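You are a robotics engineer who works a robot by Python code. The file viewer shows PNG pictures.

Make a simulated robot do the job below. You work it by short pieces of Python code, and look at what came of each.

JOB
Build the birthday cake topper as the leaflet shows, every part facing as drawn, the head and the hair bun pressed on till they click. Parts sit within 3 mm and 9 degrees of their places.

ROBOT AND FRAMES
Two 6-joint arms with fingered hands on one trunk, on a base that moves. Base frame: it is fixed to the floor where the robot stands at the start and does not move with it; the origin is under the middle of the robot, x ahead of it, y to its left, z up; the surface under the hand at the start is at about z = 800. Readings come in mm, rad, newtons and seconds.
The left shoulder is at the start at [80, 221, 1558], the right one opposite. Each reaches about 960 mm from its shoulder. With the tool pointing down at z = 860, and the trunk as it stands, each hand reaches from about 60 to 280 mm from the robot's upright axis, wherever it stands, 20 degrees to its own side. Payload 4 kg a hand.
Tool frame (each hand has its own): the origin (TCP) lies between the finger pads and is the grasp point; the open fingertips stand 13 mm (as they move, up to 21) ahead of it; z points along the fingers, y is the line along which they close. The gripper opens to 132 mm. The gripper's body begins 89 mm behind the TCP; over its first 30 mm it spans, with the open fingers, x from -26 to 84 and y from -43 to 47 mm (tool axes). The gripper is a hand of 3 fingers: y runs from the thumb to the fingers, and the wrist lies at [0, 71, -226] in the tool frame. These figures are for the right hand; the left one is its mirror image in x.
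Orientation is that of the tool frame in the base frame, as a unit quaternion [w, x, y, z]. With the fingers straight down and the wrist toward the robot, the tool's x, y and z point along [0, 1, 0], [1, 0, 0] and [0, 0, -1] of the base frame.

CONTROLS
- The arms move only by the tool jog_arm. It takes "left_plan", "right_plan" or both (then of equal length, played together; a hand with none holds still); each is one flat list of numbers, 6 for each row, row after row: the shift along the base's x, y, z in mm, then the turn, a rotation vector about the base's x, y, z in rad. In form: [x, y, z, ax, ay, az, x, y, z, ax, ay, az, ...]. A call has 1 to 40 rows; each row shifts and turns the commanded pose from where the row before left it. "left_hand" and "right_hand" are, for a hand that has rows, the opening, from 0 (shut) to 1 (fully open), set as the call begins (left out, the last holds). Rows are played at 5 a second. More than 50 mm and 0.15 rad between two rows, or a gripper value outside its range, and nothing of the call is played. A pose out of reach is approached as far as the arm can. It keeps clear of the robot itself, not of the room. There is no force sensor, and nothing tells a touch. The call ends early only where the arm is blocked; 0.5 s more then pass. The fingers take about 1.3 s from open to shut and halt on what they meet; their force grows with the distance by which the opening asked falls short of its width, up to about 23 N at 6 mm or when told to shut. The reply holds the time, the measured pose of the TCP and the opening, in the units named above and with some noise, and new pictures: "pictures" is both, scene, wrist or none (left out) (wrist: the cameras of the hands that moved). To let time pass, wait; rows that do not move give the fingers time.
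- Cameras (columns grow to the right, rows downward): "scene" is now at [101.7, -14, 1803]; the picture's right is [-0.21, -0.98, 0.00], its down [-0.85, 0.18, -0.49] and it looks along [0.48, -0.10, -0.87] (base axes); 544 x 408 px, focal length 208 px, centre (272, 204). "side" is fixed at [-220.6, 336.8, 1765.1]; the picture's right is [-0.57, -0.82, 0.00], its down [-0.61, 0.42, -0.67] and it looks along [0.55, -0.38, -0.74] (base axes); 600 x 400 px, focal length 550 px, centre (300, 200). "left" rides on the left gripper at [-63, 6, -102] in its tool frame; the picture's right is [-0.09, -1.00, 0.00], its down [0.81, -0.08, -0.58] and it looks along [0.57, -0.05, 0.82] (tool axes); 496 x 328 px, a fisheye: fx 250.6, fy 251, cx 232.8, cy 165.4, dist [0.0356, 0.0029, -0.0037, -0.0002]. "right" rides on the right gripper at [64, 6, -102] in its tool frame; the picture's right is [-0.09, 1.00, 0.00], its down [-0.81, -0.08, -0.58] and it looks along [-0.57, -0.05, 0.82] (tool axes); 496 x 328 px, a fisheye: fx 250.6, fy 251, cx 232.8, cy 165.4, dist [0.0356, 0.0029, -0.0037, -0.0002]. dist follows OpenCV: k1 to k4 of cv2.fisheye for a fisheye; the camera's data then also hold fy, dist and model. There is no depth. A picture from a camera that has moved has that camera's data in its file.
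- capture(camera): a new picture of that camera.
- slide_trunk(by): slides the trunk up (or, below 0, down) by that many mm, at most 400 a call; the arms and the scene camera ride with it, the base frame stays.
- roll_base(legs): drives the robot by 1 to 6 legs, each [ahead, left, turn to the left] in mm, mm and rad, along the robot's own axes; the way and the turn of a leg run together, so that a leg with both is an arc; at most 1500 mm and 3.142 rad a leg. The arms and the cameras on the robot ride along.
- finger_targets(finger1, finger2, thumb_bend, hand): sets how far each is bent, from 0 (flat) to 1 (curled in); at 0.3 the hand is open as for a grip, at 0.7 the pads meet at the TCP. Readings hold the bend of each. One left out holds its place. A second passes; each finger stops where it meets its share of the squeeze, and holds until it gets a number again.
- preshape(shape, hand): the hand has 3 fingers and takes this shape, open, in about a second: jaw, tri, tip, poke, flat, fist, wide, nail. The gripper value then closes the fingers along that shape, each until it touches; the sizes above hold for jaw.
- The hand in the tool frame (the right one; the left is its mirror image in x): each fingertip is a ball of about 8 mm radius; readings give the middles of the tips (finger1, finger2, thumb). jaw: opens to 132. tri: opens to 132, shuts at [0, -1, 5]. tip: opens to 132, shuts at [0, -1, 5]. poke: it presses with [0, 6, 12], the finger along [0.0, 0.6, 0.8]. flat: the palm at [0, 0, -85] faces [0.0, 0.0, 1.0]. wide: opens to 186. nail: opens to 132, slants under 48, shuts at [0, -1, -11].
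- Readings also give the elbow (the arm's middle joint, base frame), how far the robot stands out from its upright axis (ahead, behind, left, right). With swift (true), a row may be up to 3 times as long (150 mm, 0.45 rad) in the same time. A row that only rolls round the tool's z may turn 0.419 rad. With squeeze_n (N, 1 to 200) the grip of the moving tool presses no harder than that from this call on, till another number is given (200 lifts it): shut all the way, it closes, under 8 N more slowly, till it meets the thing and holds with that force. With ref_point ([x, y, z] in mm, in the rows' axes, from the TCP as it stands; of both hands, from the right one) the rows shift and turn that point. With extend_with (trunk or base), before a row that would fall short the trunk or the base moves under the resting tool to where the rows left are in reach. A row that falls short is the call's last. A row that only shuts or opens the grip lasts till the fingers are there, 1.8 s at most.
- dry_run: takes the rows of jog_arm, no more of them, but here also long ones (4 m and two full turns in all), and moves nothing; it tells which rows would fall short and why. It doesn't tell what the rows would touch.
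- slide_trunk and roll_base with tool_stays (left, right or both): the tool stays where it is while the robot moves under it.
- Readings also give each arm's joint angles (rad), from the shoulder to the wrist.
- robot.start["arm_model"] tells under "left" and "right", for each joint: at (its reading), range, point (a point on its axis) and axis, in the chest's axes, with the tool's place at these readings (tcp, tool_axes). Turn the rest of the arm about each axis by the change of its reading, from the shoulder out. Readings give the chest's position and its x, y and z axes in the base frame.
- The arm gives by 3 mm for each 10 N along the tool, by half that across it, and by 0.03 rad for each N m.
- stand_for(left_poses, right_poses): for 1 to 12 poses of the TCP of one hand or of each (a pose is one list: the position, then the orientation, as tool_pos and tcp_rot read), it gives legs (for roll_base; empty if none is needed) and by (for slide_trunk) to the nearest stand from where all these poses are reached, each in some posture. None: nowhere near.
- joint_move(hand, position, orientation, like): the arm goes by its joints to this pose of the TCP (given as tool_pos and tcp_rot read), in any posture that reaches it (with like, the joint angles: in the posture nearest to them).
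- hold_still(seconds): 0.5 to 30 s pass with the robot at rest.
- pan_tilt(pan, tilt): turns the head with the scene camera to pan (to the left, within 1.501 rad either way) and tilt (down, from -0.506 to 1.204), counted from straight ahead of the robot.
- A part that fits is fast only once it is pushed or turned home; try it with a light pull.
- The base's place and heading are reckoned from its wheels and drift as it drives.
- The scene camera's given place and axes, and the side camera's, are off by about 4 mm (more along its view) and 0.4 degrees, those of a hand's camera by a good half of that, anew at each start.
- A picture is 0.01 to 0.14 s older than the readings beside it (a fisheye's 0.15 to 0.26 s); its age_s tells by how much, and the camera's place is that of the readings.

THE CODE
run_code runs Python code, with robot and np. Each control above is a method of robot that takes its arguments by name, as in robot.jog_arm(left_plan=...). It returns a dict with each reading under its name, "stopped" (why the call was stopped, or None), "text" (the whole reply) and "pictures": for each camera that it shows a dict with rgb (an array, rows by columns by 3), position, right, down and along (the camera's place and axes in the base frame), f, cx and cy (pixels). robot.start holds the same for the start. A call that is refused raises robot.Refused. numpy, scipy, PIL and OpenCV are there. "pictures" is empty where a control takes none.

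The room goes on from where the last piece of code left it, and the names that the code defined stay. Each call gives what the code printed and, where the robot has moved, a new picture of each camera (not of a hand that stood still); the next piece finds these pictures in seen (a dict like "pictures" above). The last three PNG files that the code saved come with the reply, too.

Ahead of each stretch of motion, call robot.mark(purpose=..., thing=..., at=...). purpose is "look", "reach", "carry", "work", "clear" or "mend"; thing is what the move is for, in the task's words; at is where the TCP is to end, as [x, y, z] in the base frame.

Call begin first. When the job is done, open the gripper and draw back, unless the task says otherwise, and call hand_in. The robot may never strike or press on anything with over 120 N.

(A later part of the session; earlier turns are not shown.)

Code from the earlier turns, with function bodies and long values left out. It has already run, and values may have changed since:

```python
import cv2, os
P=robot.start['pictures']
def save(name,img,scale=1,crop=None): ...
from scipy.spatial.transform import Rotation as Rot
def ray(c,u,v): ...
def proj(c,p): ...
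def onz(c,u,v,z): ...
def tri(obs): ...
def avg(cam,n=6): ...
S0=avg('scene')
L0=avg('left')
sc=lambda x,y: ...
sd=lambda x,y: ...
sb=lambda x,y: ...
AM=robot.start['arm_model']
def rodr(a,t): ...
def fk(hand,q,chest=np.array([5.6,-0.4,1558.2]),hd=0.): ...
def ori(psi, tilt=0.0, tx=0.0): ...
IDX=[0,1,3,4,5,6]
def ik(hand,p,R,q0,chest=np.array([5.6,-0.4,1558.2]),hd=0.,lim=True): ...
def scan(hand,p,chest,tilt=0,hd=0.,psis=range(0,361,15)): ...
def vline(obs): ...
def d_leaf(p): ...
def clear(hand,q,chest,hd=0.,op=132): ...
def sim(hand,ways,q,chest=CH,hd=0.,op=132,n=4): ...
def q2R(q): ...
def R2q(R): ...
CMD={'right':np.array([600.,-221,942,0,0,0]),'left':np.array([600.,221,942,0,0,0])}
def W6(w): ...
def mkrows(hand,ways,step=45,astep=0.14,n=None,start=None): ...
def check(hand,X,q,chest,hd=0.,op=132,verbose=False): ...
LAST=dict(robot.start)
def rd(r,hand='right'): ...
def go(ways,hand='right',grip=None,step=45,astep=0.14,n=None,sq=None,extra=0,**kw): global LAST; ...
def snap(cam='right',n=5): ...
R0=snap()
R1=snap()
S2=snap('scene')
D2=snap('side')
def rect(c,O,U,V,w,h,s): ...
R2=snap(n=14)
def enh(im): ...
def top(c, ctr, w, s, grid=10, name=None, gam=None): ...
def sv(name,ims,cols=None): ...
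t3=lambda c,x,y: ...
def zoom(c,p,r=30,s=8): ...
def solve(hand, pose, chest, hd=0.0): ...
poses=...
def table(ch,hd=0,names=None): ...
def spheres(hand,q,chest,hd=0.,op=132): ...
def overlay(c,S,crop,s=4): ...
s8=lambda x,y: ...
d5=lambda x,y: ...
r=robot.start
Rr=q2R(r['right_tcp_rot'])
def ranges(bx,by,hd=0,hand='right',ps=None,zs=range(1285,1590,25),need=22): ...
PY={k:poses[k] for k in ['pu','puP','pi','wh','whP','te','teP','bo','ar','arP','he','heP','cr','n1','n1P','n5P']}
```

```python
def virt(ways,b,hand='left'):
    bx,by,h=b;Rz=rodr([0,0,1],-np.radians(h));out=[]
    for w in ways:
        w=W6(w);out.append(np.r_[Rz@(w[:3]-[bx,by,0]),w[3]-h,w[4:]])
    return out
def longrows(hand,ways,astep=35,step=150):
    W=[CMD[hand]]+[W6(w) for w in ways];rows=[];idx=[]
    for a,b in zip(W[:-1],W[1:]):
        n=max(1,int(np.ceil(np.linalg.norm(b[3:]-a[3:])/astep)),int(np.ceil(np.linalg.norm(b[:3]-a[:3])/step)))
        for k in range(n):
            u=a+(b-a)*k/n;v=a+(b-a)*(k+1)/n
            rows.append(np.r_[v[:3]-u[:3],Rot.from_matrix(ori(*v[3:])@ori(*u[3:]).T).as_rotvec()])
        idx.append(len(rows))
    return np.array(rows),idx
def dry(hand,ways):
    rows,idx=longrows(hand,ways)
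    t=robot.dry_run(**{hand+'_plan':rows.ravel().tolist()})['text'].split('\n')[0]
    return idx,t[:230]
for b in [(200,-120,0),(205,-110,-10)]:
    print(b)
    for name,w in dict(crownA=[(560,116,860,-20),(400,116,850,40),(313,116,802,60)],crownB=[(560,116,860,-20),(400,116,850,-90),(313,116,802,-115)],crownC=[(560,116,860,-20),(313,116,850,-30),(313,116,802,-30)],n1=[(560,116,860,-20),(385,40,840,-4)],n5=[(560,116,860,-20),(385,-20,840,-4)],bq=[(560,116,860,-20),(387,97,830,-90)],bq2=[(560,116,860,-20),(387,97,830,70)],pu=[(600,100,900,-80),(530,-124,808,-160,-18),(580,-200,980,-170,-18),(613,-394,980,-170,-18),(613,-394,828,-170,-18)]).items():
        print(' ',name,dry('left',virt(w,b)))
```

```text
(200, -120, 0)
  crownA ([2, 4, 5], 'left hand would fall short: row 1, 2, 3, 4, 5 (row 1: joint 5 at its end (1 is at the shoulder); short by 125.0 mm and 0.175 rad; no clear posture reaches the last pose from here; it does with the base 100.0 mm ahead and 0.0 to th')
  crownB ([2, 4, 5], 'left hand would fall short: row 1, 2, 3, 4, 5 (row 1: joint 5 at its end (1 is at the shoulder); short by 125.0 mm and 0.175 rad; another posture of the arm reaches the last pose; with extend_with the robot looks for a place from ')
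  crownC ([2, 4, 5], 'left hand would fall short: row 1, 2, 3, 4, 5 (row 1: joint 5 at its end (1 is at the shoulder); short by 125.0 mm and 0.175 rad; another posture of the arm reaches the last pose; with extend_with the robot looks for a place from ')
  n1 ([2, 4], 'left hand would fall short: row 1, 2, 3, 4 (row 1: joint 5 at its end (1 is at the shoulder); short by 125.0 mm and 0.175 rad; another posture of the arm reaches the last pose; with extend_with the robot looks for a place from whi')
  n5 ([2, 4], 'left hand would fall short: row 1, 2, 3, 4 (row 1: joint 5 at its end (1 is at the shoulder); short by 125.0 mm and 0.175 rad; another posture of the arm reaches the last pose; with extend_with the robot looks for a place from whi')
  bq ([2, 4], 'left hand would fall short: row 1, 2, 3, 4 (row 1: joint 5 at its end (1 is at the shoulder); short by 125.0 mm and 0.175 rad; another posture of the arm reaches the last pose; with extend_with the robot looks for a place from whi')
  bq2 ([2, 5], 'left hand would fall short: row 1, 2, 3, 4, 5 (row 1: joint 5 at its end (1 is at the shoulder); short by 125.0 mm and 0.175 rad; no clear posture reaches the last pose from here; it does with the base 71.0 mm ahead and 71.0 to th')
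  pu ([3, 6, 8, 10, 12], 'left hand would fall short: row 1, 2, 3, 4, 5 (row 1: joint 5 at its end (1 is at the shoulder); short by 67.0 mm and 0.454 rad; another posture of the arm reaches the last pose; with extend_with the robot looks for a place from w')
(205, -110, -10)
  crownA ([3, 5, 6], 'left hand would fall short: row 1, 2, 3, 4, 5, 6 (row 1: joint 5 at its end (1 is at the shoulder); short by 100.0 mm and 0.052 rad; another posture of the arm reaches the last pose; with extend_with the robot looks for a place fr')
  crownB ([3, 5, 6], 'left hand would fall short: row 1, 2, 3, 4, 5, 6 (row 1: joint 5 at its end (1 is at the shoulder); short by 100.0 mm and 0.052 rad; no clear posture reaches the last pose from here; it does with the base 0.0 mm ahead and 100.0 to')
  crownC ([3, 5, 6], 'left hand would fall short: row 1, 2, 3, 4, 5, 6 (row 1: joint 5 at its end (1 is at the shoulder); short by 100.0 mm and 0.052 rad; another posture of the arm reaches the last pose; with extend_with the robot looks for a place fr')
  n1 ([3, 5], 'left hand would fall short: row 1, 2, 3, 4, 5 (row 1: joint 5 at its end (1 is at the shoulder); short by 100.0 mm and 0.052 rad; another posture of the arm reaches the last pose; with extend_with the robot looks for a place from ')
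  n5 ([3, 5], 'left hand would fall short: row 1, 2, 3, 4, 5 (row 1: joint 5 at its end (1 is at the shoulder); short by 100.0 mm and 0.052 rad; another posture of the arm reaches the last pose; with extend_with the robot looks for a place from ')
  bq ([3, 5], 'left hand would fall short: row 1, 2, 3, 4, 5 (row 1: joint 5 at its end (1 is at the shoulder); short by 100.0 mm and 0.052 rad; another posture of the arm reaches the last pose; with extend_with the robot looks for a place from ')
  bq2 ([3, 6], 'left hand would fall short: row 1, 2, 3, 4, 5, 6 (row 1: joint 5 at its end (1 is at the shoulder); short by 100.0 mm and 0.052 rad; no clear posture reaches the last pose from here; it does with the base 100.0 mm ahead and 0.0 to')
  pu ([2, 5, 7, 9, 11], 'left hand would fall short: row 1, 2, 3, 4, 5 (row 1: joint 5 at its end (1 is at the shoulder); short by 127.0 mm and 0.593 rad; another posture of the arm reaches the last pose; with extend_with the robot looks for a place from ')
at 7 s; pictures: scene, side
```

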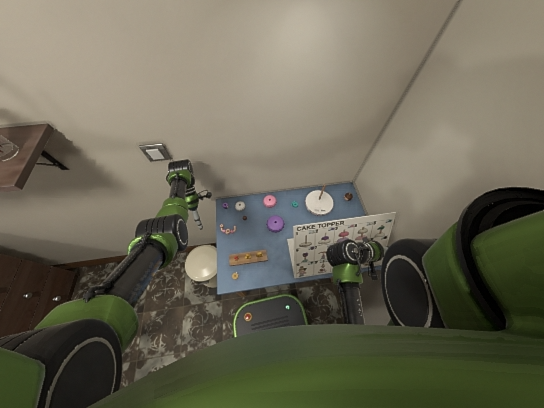

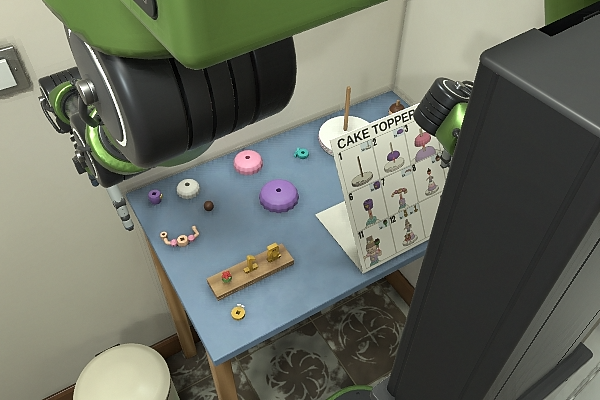

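```python
for b in [(200,-120,0),(205,-110,-10)]:
    print(b)
    for name,w in dict(crownA=[(313,116,802,60)],crownA2=[(313,116,802,80)],crownB=[(380,60,802,-60),(313,116,802,-115)],crownC=[(313,116,802,-30)],n1=[(385,40,835,-4)],n5=[(385,-20,835,-4)],bq=[(387,97,828,-90)],bq2=[(387,97,828,70)],pu=[(600,0,808,-80),(530,-124,808,-160,-18),(580,-200,980,-170,-18),(613,-394,980,-170,-18),(613,-394,828,-170,-18)]).items():
        v=virt(w,b)
        q,e,m,j=solve('left',w[-1],np.array([b[0]+5,b[1],1558.]),np.radians(b[2]))
        print(' ',name,q[IDX],dry('left',[(560,221,800,0)]+v))
```

```text
(200, -120, 0)
  crownA [ 0.85 -0.6   1.66  0.13 -1.75  0.18] ([1, 4], 'left hand would fall short: row 1, 2, 4 (row 1: the arm is stretched; short by 97.0 mm and 0.0 rad; no clear posture reaches the last pose from here; it does with the base 100.0 mm ahead and 0.0 to the left; it does with the tool ')
  crownA2 [ 1.09 -0.61  1.66  0.19 -1.73  0.27] ([1, 4], 'left hand would fall short: row 1, 2, 4 (row 1: the arm is stretched; short by 97.0 mm and 0.0 rad; no clear posture reaches the last pose from here; it does with the base 100.0 mm ahead and 0.0 to the left; it does with the tool ')
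  crownB [-1.53 -0.71  1.69 -0.3  -1.62 -0.39] ([1, 4, 6], 'left hand would fall short: row 1, 2 (row 1: the arm is stretched; short by 97.0 mm and 0.0 rad; another posture of the arm reaches the last pose; with extend_with the robot looks for a place from which the rows are in reach)')
  crownC [-0.21 -0.61  1.66 -0.2  -1.73 -0.27] ([1, 4], 'left hand would fall short: row 1, 2 (row 1: the arm is stretched; short by 97.0 mm and 0.0 rad; another posture of the arm reaches the last pose; with extend_with the robot looks for a place from which the rows are in reach)')
  n1 [-0.36 -0.44  1.7   0.2  -1.93  0.29] ([1, 4], 'left hand would fall short: row 1, 2 (row 1: the arm is stretched; short by 97.0 mm and 0.0 rad; another posture of the arm reaches the last pose; with extend_with the robot looks for a place from which the rows are in reach)')
  n5 [-0.62 -0.37  1.65  0.36 -1.88  0.56] ([1, 4], 'left hand would fall short: row 1, 2 (row 1: the arm is stretched; short by 97.0 mm and 0.0 rad; another posture of the arm reaches the last pose; with extend_with the robot looks for a place from which the rows are in reach)')
  bq [-0.61 -0.57  1.74 -0.55 -1.61 -0.85] ([1, 4], 'left hand would fall short: row 1, 2 (row 1: the arm is stretched; short by 97.0 mm and 0.0 rad; another posture of the arm reaches the last pose; with extend_with the robot looks for a place from which the rows are in reach)')
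  bq2 [ 0.45 -0.54  1.72  0.47 -1.71  0.71] ([1, 4], 'left hand would fall short: row 1, 2, 4 (row 1: the arm is stretched; short by 97.0 mm and 0.0 rad; no clear posture reaches the last pose from here; it does with the base 71.0 mm ahead and 71.0 to the left; it does with the tool ')
  pu [-1.05  0.67  0.21 -1.07 -0.64 -0.98] ([1, 4, 7, 9, 11, 13], 'left hand would fall short: row 1, 2 (row 1: the arm is stretched; short by 97.0 mm and 0.0 rad; another posture of the arm reaches the last pose; with extend_with the robot looks for a place from which the rows are in reach)')
(205, -110, -10)
  crownA [ 1.46 -0.63  1.67 -0.15 -1.73 -0.2 ] ([1, 5], 'left hand would fall short: row 1, 2, 4, 5 (row 1: the arm is stretched; short by 97.0 mm and 0.0 rad; another posture of the arm reaches the last pose; with extend_with the robot looks for a place from which the rows are in reach')
  crownA2 [ 1.73 -0.62  1.67 -0.1  -1.74 -0.13] ([1, 5], 'left hand would fall short: row 1, 2, 4, 5 (row 1: the arm is stretched; short by 97.0 mm and 0.0 rad; another posture of the arm reaches the last pose; with extend_with the robot looks for a place from which the rows are in reach')
  crownB [-2.16 -0.69  1.69  0.21 -1.67  0.27] ([1, 4, 6], 'left hand would fall short: row 1, 2, 6 (row 1: the arm is stretched; short by 97.0 mm and 0.0 rad; no clear posture reaches the last pose from here; it does with the base 0.0 mm ahead and 100.0 to the left; it does with the tool ')
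  crownC [-0.08 -0.7   1.69 -0.17 -1.67 -0.22] ([1, 5], 'left hand would fall short: row 1, 2 (row 1: the arm is stretched; short by 97.0 mm and 0.0 rad; another posture of the arm reaches the last pose; with extend_with the robot looks for a place from which the rows are in reach)')
  n1 [-0.25 -0.54  1.75  0.23 -1.87  0.34] ([1, 4], 'left hand would fall short: row 1, 2 (row 1: the arm is stretched; short by 97.0 mm and 0.0 rad; another posture of the arm reaches the last pose; with extend_with the robot looks for a place from which the rows are in reach)')
  n5 [-0.56 -0.46  1.71  0.42 -1.81  0.64] ([1, 4], 'left hand would fall short: row 1, 2 (row 1: the arm is stretched; short by 97.0 mm and 0.0 rad; another posture of the arm reaches the last pose; with extend_with the robot looks for a place from which the rows are in reach)')
  bq [-0.64 -0.65  1.77 -0.46 -1.66 -0.67] ([1, 4], 'left hand would fall short: row 1, 2 (row 1: the arm is stretched; short by 97.0 mm and 0.0 rad; another posture of the arm reaches the last pose; with extend_with the robot looks for a place from which the rows are in reach)')
  bq2 [ 0.84 -0.61  1.75  0.35 -1.75  0.51] ([1, 4], 'left hand would fall short: row 1, 2, 4 (row 1: the arm is stretched; short by 97.0 mm and 0.0 rad; no clear posture reaches the last pose from here; it does with the base 100.0 mm ahead and 0.0 to the left; it does with the tool ')
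  pu [-0.95  0.44  0.64 -0.88 -0.8  -1.18] ([1, 3, 6, 8, 10, 12], 'left hand would fall short: row 1, 2 (row 1: the arm is stretched; short by 97.0 mm and 0.0 rad; another posture of the arm reaches the last pose; with extend_with the robot looks for a place from which the rows are in reach)')
at 7 s; pictures: scene, side
```

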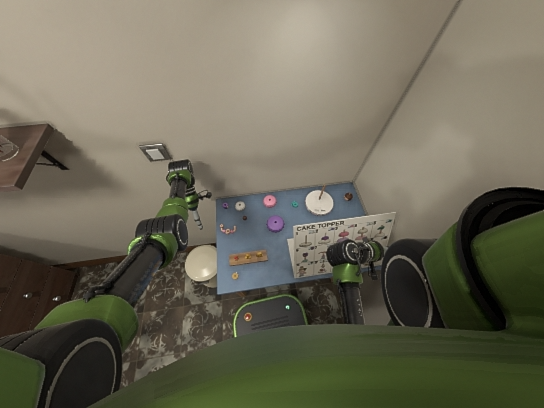

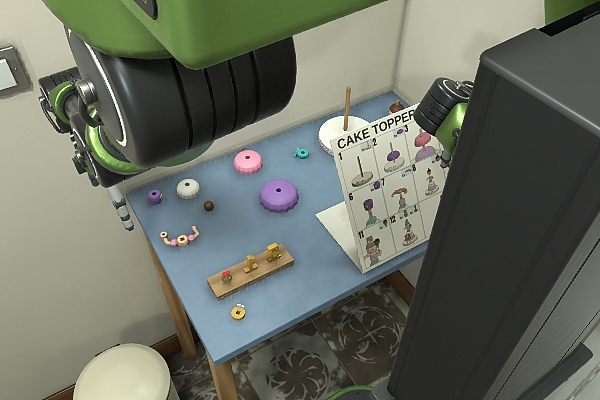

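```python
qRn=np.array(LAST['right_joint angles']);chn=np.array(LAST['chest position'])
B=(205,-128,-4)
for p in [(130,-370,1080,87,0,25),(110,-380,1070,87,0,30),(130,-380,1090,87,-10,30),(150,-400,1110,87,0,40),(100,-370,1070,87,-15,25),(120,-330,1060,87,-10,15)]:
    p=W6(p);q,e=ik('right',p[:3],ori(*p[3:]),qRn,chn)
    print(p,q[IDX],round(e,1),fk('right',q,chn)[2][3].round(),clear('right',q,np.array([B[0]+4,B[1],1558]),np.radians(B[2])),dry('right',[p])[1][:110])
qLn=np.array(LAST['left_joint angles'])
wl=[(592,221,940,-35),(555,200,950,-80),(470,140,960,-95,-5),(330,120,945,-130,-10)]
rows,X=mkrows('left',wl);q,c,e=check('left',X,qLn,chn,verbose=True)
print(robot.dry_run(left_plan=rows.ravel().tolist())['text'])
for b in [(20,-125,0),(110,-128,-2),B]: print(clear('left',q,np.array([b[0]+4,b[1],1558]),np.radians(b[2])))
```

```text
[ 130. -370. 1080.   87.    0.   25.] [-0.15 -0.93  2.46 -1.12 -1.73 -1.45] 0.1 [-198. -260. 1305.] [336.  15.  33.] every row is in reach
[ 110. -380. 1070.   87.    0.   30.] [-0.32 -0.98  2.4  -1.15 -1.86 -1.3 ] 0.0 [-197. -310. 1317.] [355.   8.  43.] every row is in reach
[ 130. -380. 1090.   87.  -10.   30.] [-0.13 -0.84  2.42 -1.22 -1.81 -1.69] 0.0 [-173. -254. 1279.] [307.   7.  40.] every row is in reach
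[ 150. -400. 1110.   87.    0.   40.] [-0.22 -0.85  2.39 -1.38 -1.84 -1.5 ] 0.0 [-172. -276. 1283.] [313.  -5.  24.] every row is in reach
[ 100. -370. 1070.   87.  -15.   25.] [-0.09 -0.88  2.41 -1.13 -1.79 -1.71] 0.0 [-186. -243. 1290.] [321.  15.  57.] every row is in reach
[ 120. -330. 1060.   87.  -10.   15.] [-0.17 -0.86  2.45 -0.95 -1.87 -1.61] 0.0 [-177. -264. 1284.] [313.  50.  41.] every row is in reach
[600. 221. 942.   0.   0.   0.] [-0.    0.73  0.53  0.   -1.96  0.  ] 0.1 [ 31. 741. 354.]
[600. 221. 941.  -7.   0.   0.] [-0.02  0.73  0.53 -0.08 -1.96 -0.12] 0.0 [ 31. 740. 349.]
[598. 221. 940. -15.   0.   0.] [-0.03  0.71  0.57 -0.16 -1.96 -0.24] 0.0 [ 34. 739. 345.]
[596. 221. 940. -22.   0.   0.] [-0.05  0.68  0.62 -0.24 -1.96 -0.36] 0.0 [ 38. 738. 342.]
[594. 221. 940. -30.   0.   0.] [-0.06  0.64  0.68 -0.31 -1.96 -0.48] 0.0 [ 44. 737. 339.]
[591. 221. 940. -37.   0.   0.] [-0.08  0.61  0.75 -0.38 -1.95 -0.61] 0.0 [ 51. 733. 338.]
[588. 220. 941. -45.   0.   0.] [-0.09  0.57  0.82 -0.45 -1.93 -0.73] 0.0 [ 60. 730. 334.]
[584. 218. 942. -53.   0.   0.] [-0.11  0.52  0.9  -0.51 -1.91 -0.86] 0.0 [ 71. 727. 327.]
[579. 215. 944. -60.   0.   0.] [-0.13  0.47  0.99 -0.57 -1.88 -0.98] 0.0 [ 84. 717. 321.]
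[572. 210. 946. -68.   0.   0.] [-0.15  0.42  1.07 -0.61 -1.85 -1.1 ] 0.0 [ 98. 708. 316.]
[563. 205. 948. -75.   0.   0.] [-0.17  0.37  1.16 -0.65 -1.81 -1.21] 0.0 [115. 699. 308.]
[551. 197. 951. -82.  -0.   0.] [-0.19  0.31  1.26 -0.67 -1.78 -1.3 ] 0.0 [135. 688. 295.]
[519. 170. 956. -88.  -2.   0.] [-0.27  0.19  1.43 -0.69 -1.79 -1.34] 0.1 [180. 657. 256.]
[479. 143. 960. -93.  -5.   0.] [-0.37  0.07  1.6  -0.7  -1.79 -1.34] 0.1 [236. 628. 218.]
[ 446.  135.  960. -100.   -6.    0.] [-0.43 -0.04  1.72 -0.71 -1.74 -1.38] 0.0 [271. 621. 208.]
[ 416.  128.  959. -107.   -7.    0.] [-0.49 -0.15  1.82 -0.71 -1.68 -1.41] 0.0 [304. 618. 206.]
[ 386.  124.  956. -114.   -8.    0.] [-0.54 -0.25  1.9  -0.71 -1.6  -1.44] 0.0 [325. 620. 201.]
[ 357.  121.  952. -122.   -9.    0.] [-0.59 -0.34  1.96 -0.7  -1.51 -1.47] 0.0 [344. 625. 201.]
[ 330.  120.  945. -130.  -10.    0.] [-0.64 -0.43  2.01 -0.7  -1.4  -1.51] 0.0 [363. 633. 209.]
every row is in reach
left fingertips at the last pose, as now bent (base frame): [[272.0, 70.0, 940.0], [290.0, 55.0, 944.0], [377.0, 176.0, 942.0]]
[333. 509.  82.]
[236. 503.  77.]
[135. 500. 112.]
at 7 s; pictures: scene, side
```

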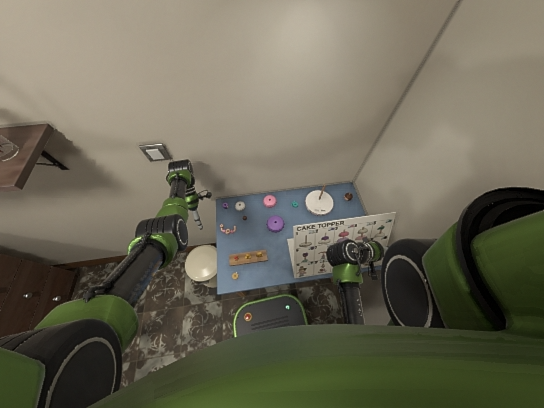

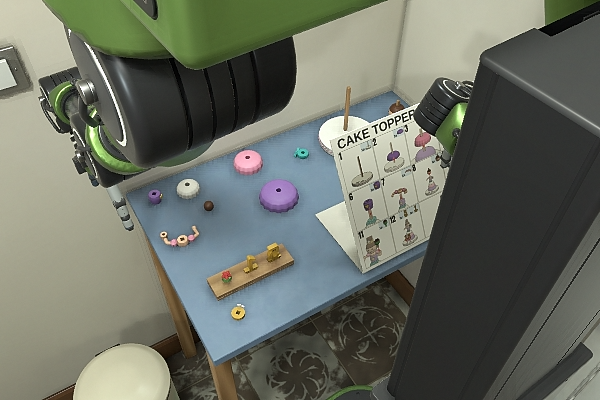

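```python
for p in [(100,-320,1065,87,-15,15),(50,-320,1080,87,-25,15),(20,-310,1095,87,-32,12),(40,-300,1085,87,-25,10)]:
    p=W6(p);q,e=ik('right',p[:3],ori(*p[3:]),qRn,chn)
    print(p,q[IDX],round(e,1),fk('right',q,chn)[2][3].round(),[clear('right',q,np.array([B[0]+4,B[1],z]),np.radians(B[2]),70) for z in (1558,1470)],dry('right',[p])[1][:110])
```

```text
[ 100. -320. 1065.   87.  -15.   15.] [-0.29 -0.86  2.46 -0.93 -2.01 -1.61] 0.2 [-171. -293. 1285.] [array([316.,  88.,  60.]), array([316.,  88.,  15.])] every row is in reach
[  50. -320. 1080.   87.  -25.   15.] [-0.34 -0.92  2.48 -0.9  -2.03 -1.68] 41.8 [-181. -312. 1301.] [array([333.,  84.,  89.]), array([333.,  84.,  40.])] right hand would fall short: row 2 (row 2: joint 5 at its end (1 is at the shoulder); short by 24.0 mm and 0.0
[  20. -310. 1095.   87.  -32.   12.] [-0.39 -0.93  2.52 -0.84 -2.03 -1.73] 90.0 [-180. -326. 1305.] [array([337.,  70.,  98.]), array([337.,  70.,  43.])] right hand would fall short: row 2 (row 2: joint 5 at its end (1 is at the shoulder); short by 41.0 mm and 0.1
[  40. -300. 1085.   87.  -25.   10.] [-0.44 -0.94  2.53 -0.77 -2.03 -1.57] 78.0 [-175. -339. 1306.] [array([339.,  58.,  85.]), array([339.,  58.,  39.])] right hand would fall short: row 2 (row 2: joint 3, 5 at its end (1 is at the shoulder); short by 39.0 mm and
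at 7 s; pictures: scene, side
```

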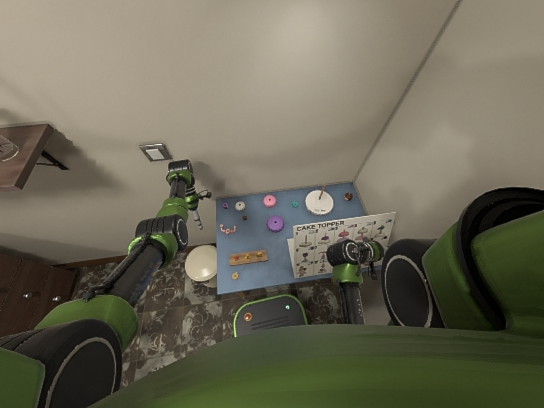

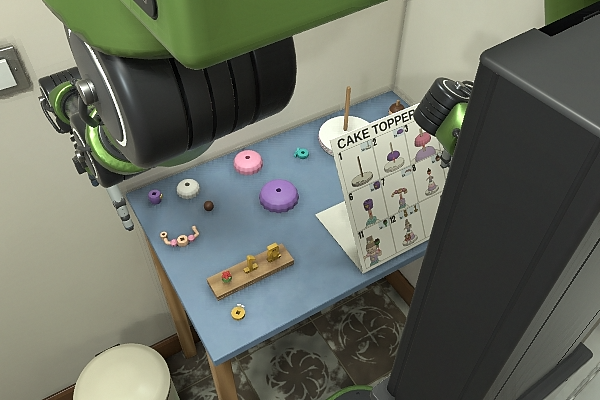

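```python
res=[]
for x in (40,70,100):
  for y in (-320,-350):
    for z in (1060,1090):
      for s in (100,125):
        for tl in (-10,-25):
          for tx in (10,25):
            p=W6((x,y,z,s,tl,tx));q,e=ik('right',p[:3],ori(*p[3:]),qRn,chn)
            rg=np.array(AM['right']['range']);m=np.minimum(q-rg[:,0],rg[:,1]-q)[IDX].min()
            if e<1 and m>0.06:
                c=clear('right',q,np.array([B[0]+4,B[1],1460]),np.radians(B[2]),70);el=fk('right',q,chn)[2][3]
                res.append((min(c[1],c[2]),p,q[IDX],c,el.round()))
res.sort(key=lambda a:-a[0])
for r in res[:8]: print(*r,dry('right',[r[1]])[1][:80])
```

```text
52.0 [  40. -350. 1060.  100.  -25.   10.] [ 0.25 -1.03  2.46 -0.96 -1.43 -2.06] [366.  59.  52.] [-215. -145. 1333.] right hand would fall short: row 1, 2 (row 1: the arm would meet the robot's bod
27.0 [  70. -350. 1060.  100.  -25.   10.] [ 0.13 -0.93  2.45 -0.95 -1.57 -2.05] [336.  59.  27.] [-199. -185. 1305.] right hand would fall short: row 1 (row 1: the arm would meet the robot's body; 
1.0 [ 100. -320. 1060.  100.  -25.   10.] [-0.24 -0.83  2.43 -0.92 -1.92 -1.9 ] [305.  88.   1.] [-165. -279. 1277.] every row is in reach
1.0 [ 100. -350. 1060.  100.  -25.   10.] [ 0.09 -0.83  2.43 -0.95 -1.65 -2.09] [306.  58.   1.] [-173. -198. 1279.] every row is in reach
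-1.0 [ 100. -350. 1060.  125.  -25.   10.] [-0.29 -1.02  2.46 -0.95 -1.51 -2.  ] [357.  69.  -1.] [-210. -306. 1331.] right hand would fall short: row 1 (row 1: the arm would meet the robot's body;
at 7 s; pictures: scene, side
```

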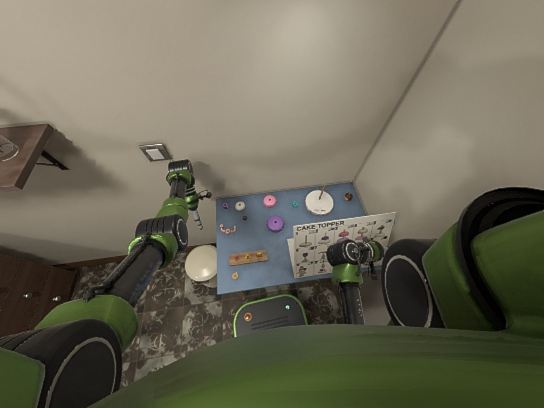

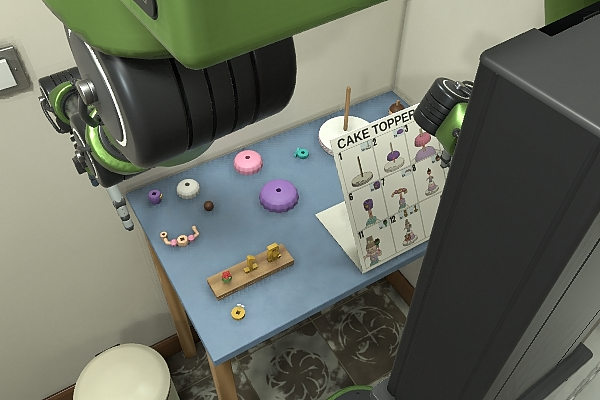

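```python
for p in [(50,-335,1040,90,-24,13),(40,-330,1020,90,-25,12),(45,-338,1060,95,-26,12),(30,-335,1040,90,-30,12)]:
    p=W6(p);q,e=ik('right',p[:3],ori(*p[3:]),qRn,chn)
    rows,X=mkrows('right',[p])
    print(p,q[IDX],round(e,1),fk('right',q,chn)[2][3].round(),[clear('right',q,np.array([B[0]+4,B[1],z]),np.radians(B[2]),70) for z in (1558,1470)],robot.dry_run(right_plan=rows.ravel().tolist())['text'][:100])
```

```text
[  50. -335. 1040.   90.  -24.   13.] [-0.08 -0.94  2.38 -0.93 -1.81 -1.76] 0.0 [-201. -242. 1306.] [array([341.,  72.,  83.]), array([341.,  72.,  37.])] every row is in reach
right fingertips at the last pose, as now bent (base frame): [[28.0, -264.0, 1
[  40. -330. 1020.   90.  -25.   12.] [-0.12 -0.94  2.32 -0.89 -1.82 -1.7 ] 0.0 [-200. -253. 1306.] [array([347.,  76.,  78.]), array([347.,  76.,  33.])] every row is in reach
right fingertips at the last pose, as now bent (base frame): [[19.0, -259.0, 1
[  45. -338. 1060.   95.  -26.   12.] [-0.11 -0.97  2.44 -0.93 -1.8  -1.84] 0.0 [-210. -252. 1317.] [array([349.,  70.,  99.]), array([349.,  70.,  49.])] every row is in reach
right fingertips at the last pose, as now bent (base frame): [[17.0, -269.0, 1
[  30. -335. 1040.   90.  -30.   12.] [-0.01 -0.93  2.36 -0.94 -1.81 -1.87] 0.0 [-200. -224. 1304.] [array([341.,  71.,  88.]), array([341.,  71.,  38.])] every row is in reach
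right fingertips at the last pose, as now bent (base frame): [[7.0, -264.0, 10
at 7 s; pictures: scene, side
```

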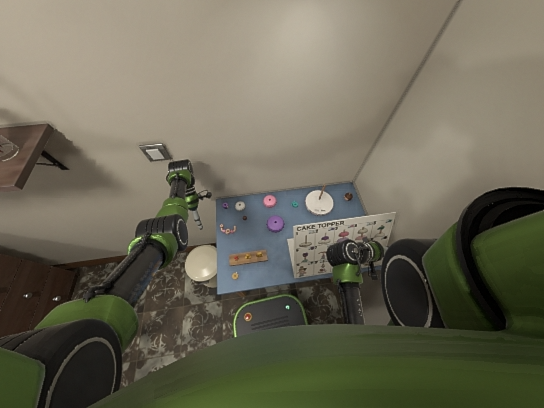

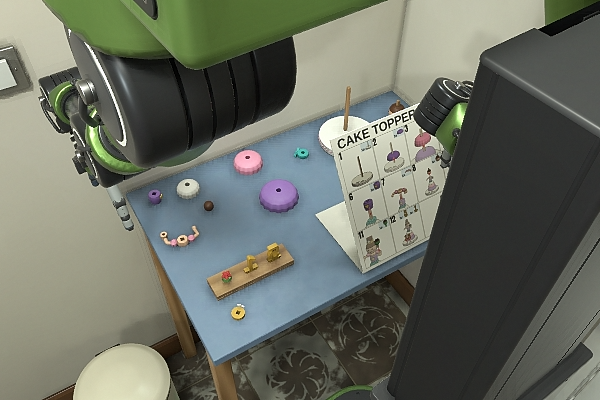

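```python
def go2(lw,rw,lg=None,rg=None,**kw):
    global LAST
    n=max(len(mkrows('left',lw)[0]),len(mkrows('right',rw)[0]))
    a,Xa=mkrows('left',lw,n=n);b,Xb=mkrows('right',rw,n=n);assert len(a)==len(b)
    k=dict(left_plan=a.ravel().tolist(),right_plan=b.ravel().tolist())
    if lg is not None:k['left_hand']=lg
    if rg is not None:k['right_hand']=rg
    r=robot.jog_arm(**k,**kw);LAST=r;CMD['left']=Xa[-1].copy();CMD['right']=Xb[-1].copy();rd(r,'left');rd(r,'right')
    if r['stopped']:print(r['text'])
    return r
_snap=snap
def snap(cam='left',n=5):
    c=_snap(cam,n);c['read']={k:v for k,v in LAST.items() if k!='pictures'};c['cmd']=CMD[cam].copy() if cam in CMD else None
    return c
robot.mark(purpose='reach',thing='purple skirt',at=[540,-30,945])
go2([(592,221,940,-35),(555,200,950,-80),(480,130,955,-95,-5)],[(45,-338,1060,95,-26,12)],rg=0.5)
L1=snap()
go([(330,115,945,-130,-10)],hand='left')
L2=snap();S3=snap('scene');D3=snap('side')
save('a.png',L1['rgb'][::-1,::-1],3);save('b.png',L2['rgb'][::-1,::-1],3)
```

```text
t 11.0 stop None pos [479.5, 130.0, 956.1] dpos [-0.5  0.   1.1] drot [ 0.01  0.29 -0.16] open 131.8 chest [0.8, -0.4, 1558.3] q [-0.4   0.07  1.6  -0.7  -1.78 -1.34]
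t 11.0 stop None pos [41.6, -339.6, 1061.2] dpos [-3.4 -1.6  1.2] drot [ 0.17 -0.14 -0.12] open 65.7 chest [0.8, -0.4, 1558.3] q [-0.13 -1.    2.46 -0.92 -1.81 -1.82]
t 13.3 stop None pos [328.6, 114.6, 946.6] dpos [-1.4 -0.4  1.6] drot [-0.38  0.   -0.06] open 131.8 chest [-0.6, -0.2, 1558.0] q [-0.65 -0.44  2.02 -0.7  -1.41 -1.5 ]
at 13 s; pictures: scene, right, left, side, a.png, b.png
```

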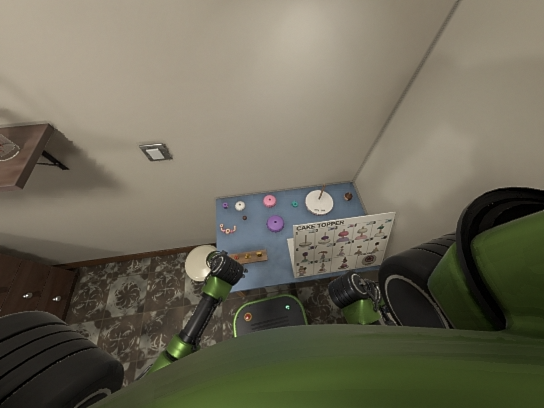

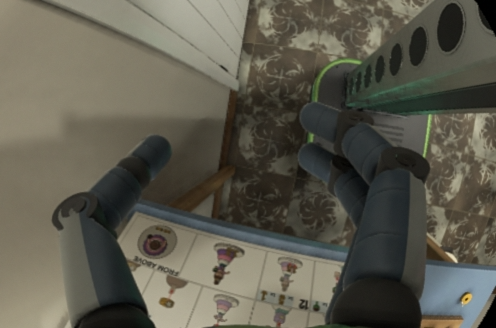

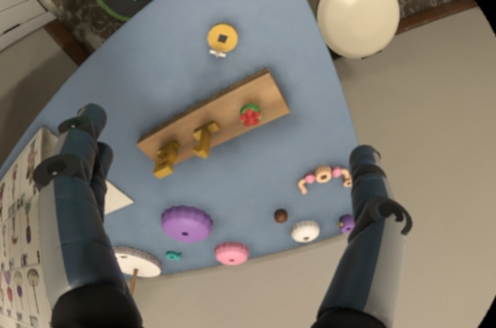

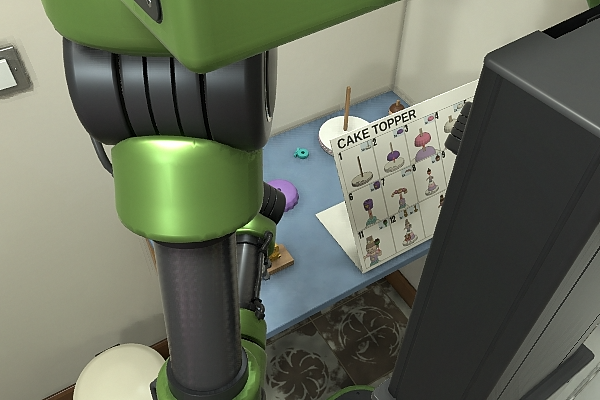

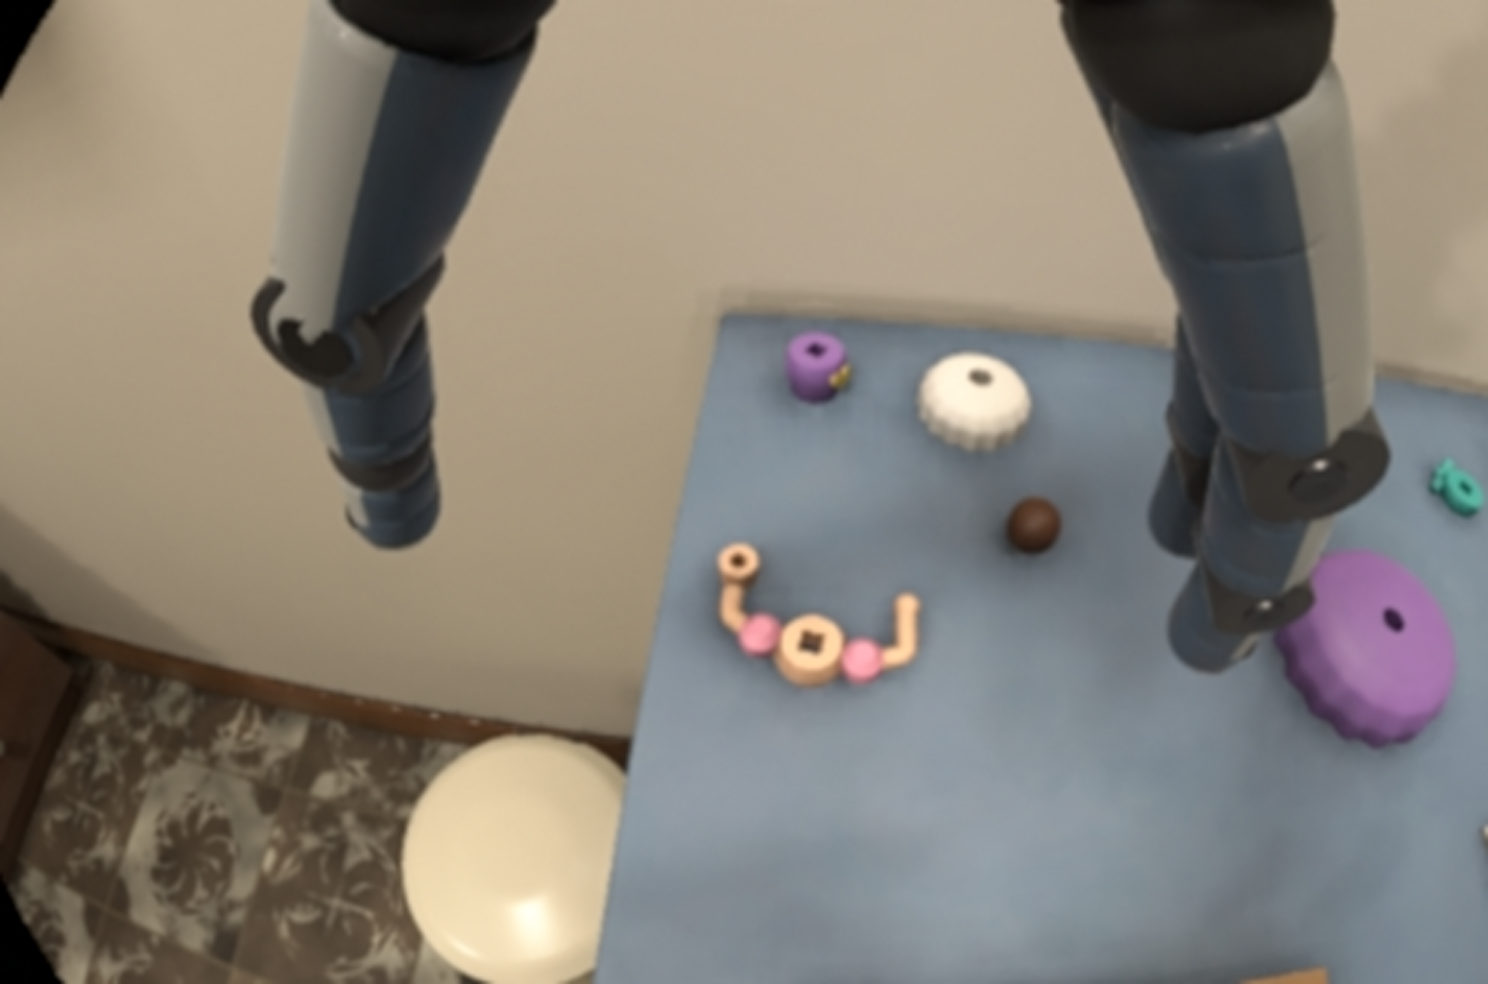

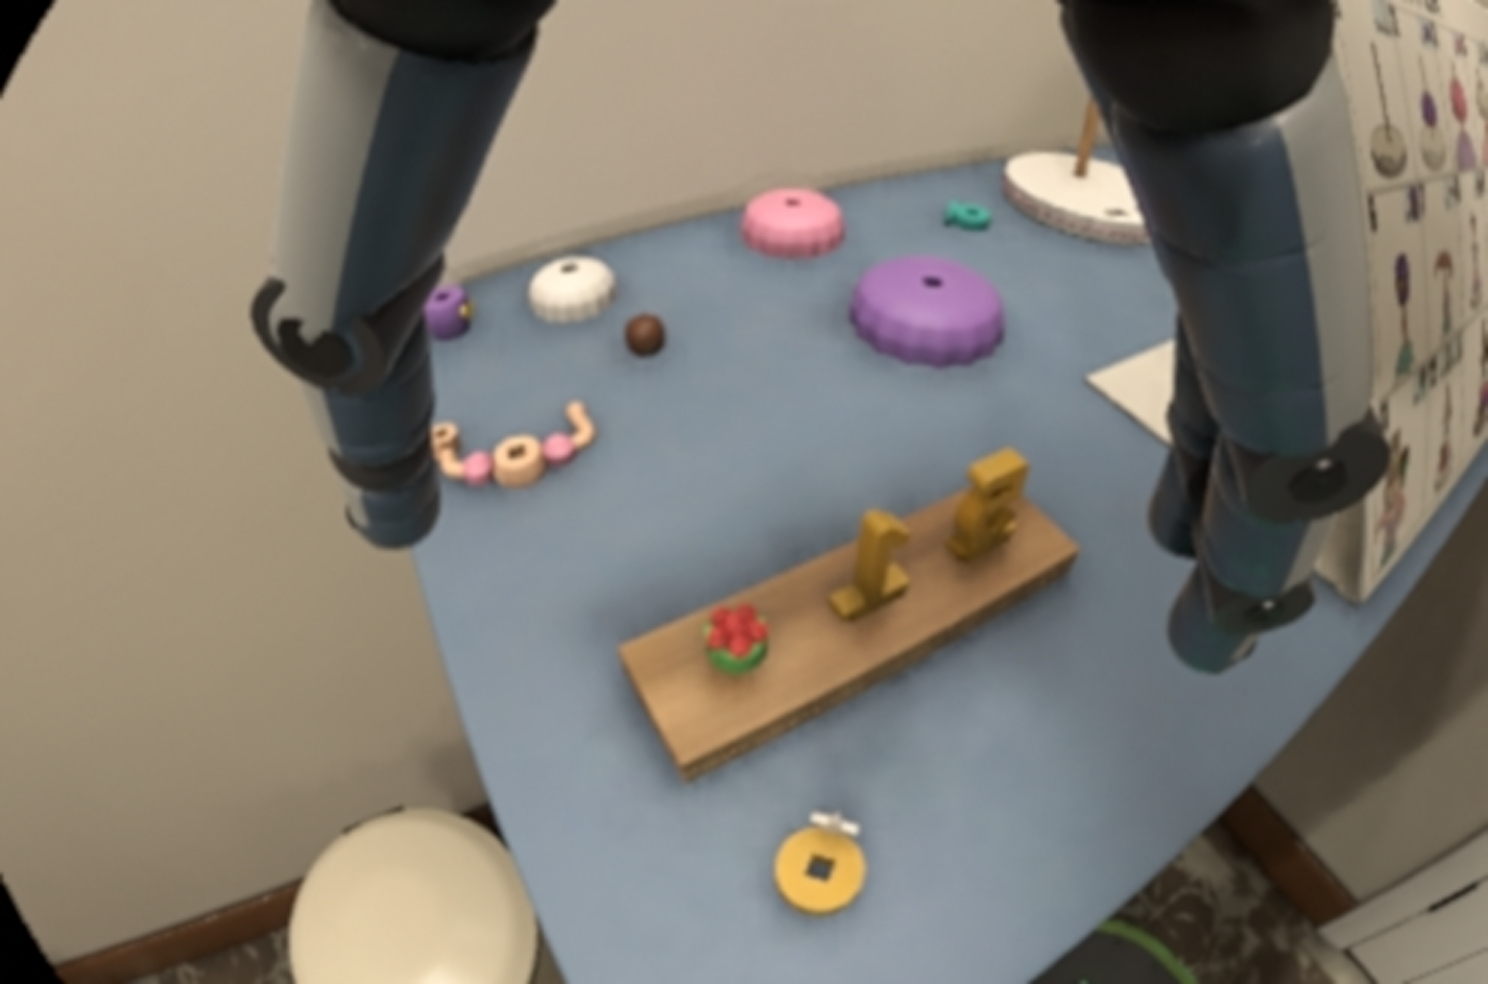

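```python
R3=snap('right')
f3=lambda c,x,y:(c,495-((x+.5)/3-.5),327-((y+.5)/3-.5))
for n,o in dict(purple=[f3(L1,1394,620),f3(L2,933,282)],white=[f3(L1,980,377),f3(L2,569,269)],bodice=[f3(L1,816,349),f3(L2,443,297)],bun=[f3(L1,1034,525),f3(L2,645,334)],arms=[f3(L1,812,641),f3(L2,517,452)],hand=[f3(L1,738,560),f3(L2,444,433)],teal=[f3(L1,1465,487),f3(L2,971,212)],pink=[f3(L2,793,203),t3(R1,1032,333)],crown=[f3(L2,820,868),t3(L0,1442,129)],purple2=[f3(L1,1394,620),f3(L2,933,282),t3(R1,1102,116)],rackc=[f3(L2,686,766),t3(L0,1368,131)],rackc2=[f3(L2,620,650),t3(L0,1273,77)],bq=[f3(L2,737,629),t3(L0,1397,25)]).items():
    print(n,*tri(o))
print('floor',[onz(R3,*uv,0).round() for uv in [(228,170),(235,92),(240,60),(222,200)]])
print('base outline',[onz(R3,*uv,245).round() for uv in [(318,80),(313,100),(430,140)]])
print('legs',onz(*f3(L2,1195,820),0))
save('a.png',enh(R3['rgb']),3)
sv('b.png',[top(L1,(552,125,808),110,7),top(L2,(313,117,803),55,14)])
sv('c.png',[zoom(L2,(530,-124,810),32,11),zoom(L1,(530,-124,810),38,9.3),zoom(L2,(385,35,830),32,11),zoom(L2,(385,-20,830),32,11)],2)
```

```text
purple [ 526.69 -128.1   824.  ] [[0.6, -0.1], [-0.4, 0.3]]
white [676.49  35.61 814.08] [[0.5, 0.0], [-0.4, 0.1]]
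bodice [693.66 114.47 815.11] [[0.2, 0.1], [-0.2, 0.0]]
bun [594.07  23.77 804.7 ] [[0.6, 0.0], [-0.4, 0.2]]
arms [540.25 119.24 804.87] [[0.5, 0.1], [-0.4, 0.1]]
hand [576.04 147.29 804.96] [[-0.2, -0.1], [0.1, -0.0]]
teal [ 614.78 -257.57  806.88] [[0.7, -0.3], [-0.4, 0.5]]
pink [ 664.19 -125.06  821.76] [[0.1, 0.1], [-0.0, -0.2]]
crown [311.56 114.96 806.24] [[1.5, -1.1], [0.6, -1.2]]
purple2 [ 525.39 -126.61  825.14] [[0.5, -0.6], [-0.4, 0.4], [0.0, 0.4]]
rackc [361.36 131.38 811.17] [[1.5, -0.9], [0.6, -1.3]]
rackc2 [413.3  128.05 809.35] [[1.1, -0.6], [0.5, -1.2]]
bq [383.87  95.64 833.6 ] [[0.4, -0.3], [0.2, -0.4]]
floor [array([ 282., -588.,    0.]), array([ -99., -588.,    0.]), array([-256., -578.,    0.]), array([ 441., -606.,    0.])]
base outline [array([-146., -227.,  245.]), array([ -70., -239.,  245.]), array([  8., 249., 245.])]
legs [ 170.36 -554.53    0.  ]
at 13 s; pictures: a.png, b.png, c.png
```

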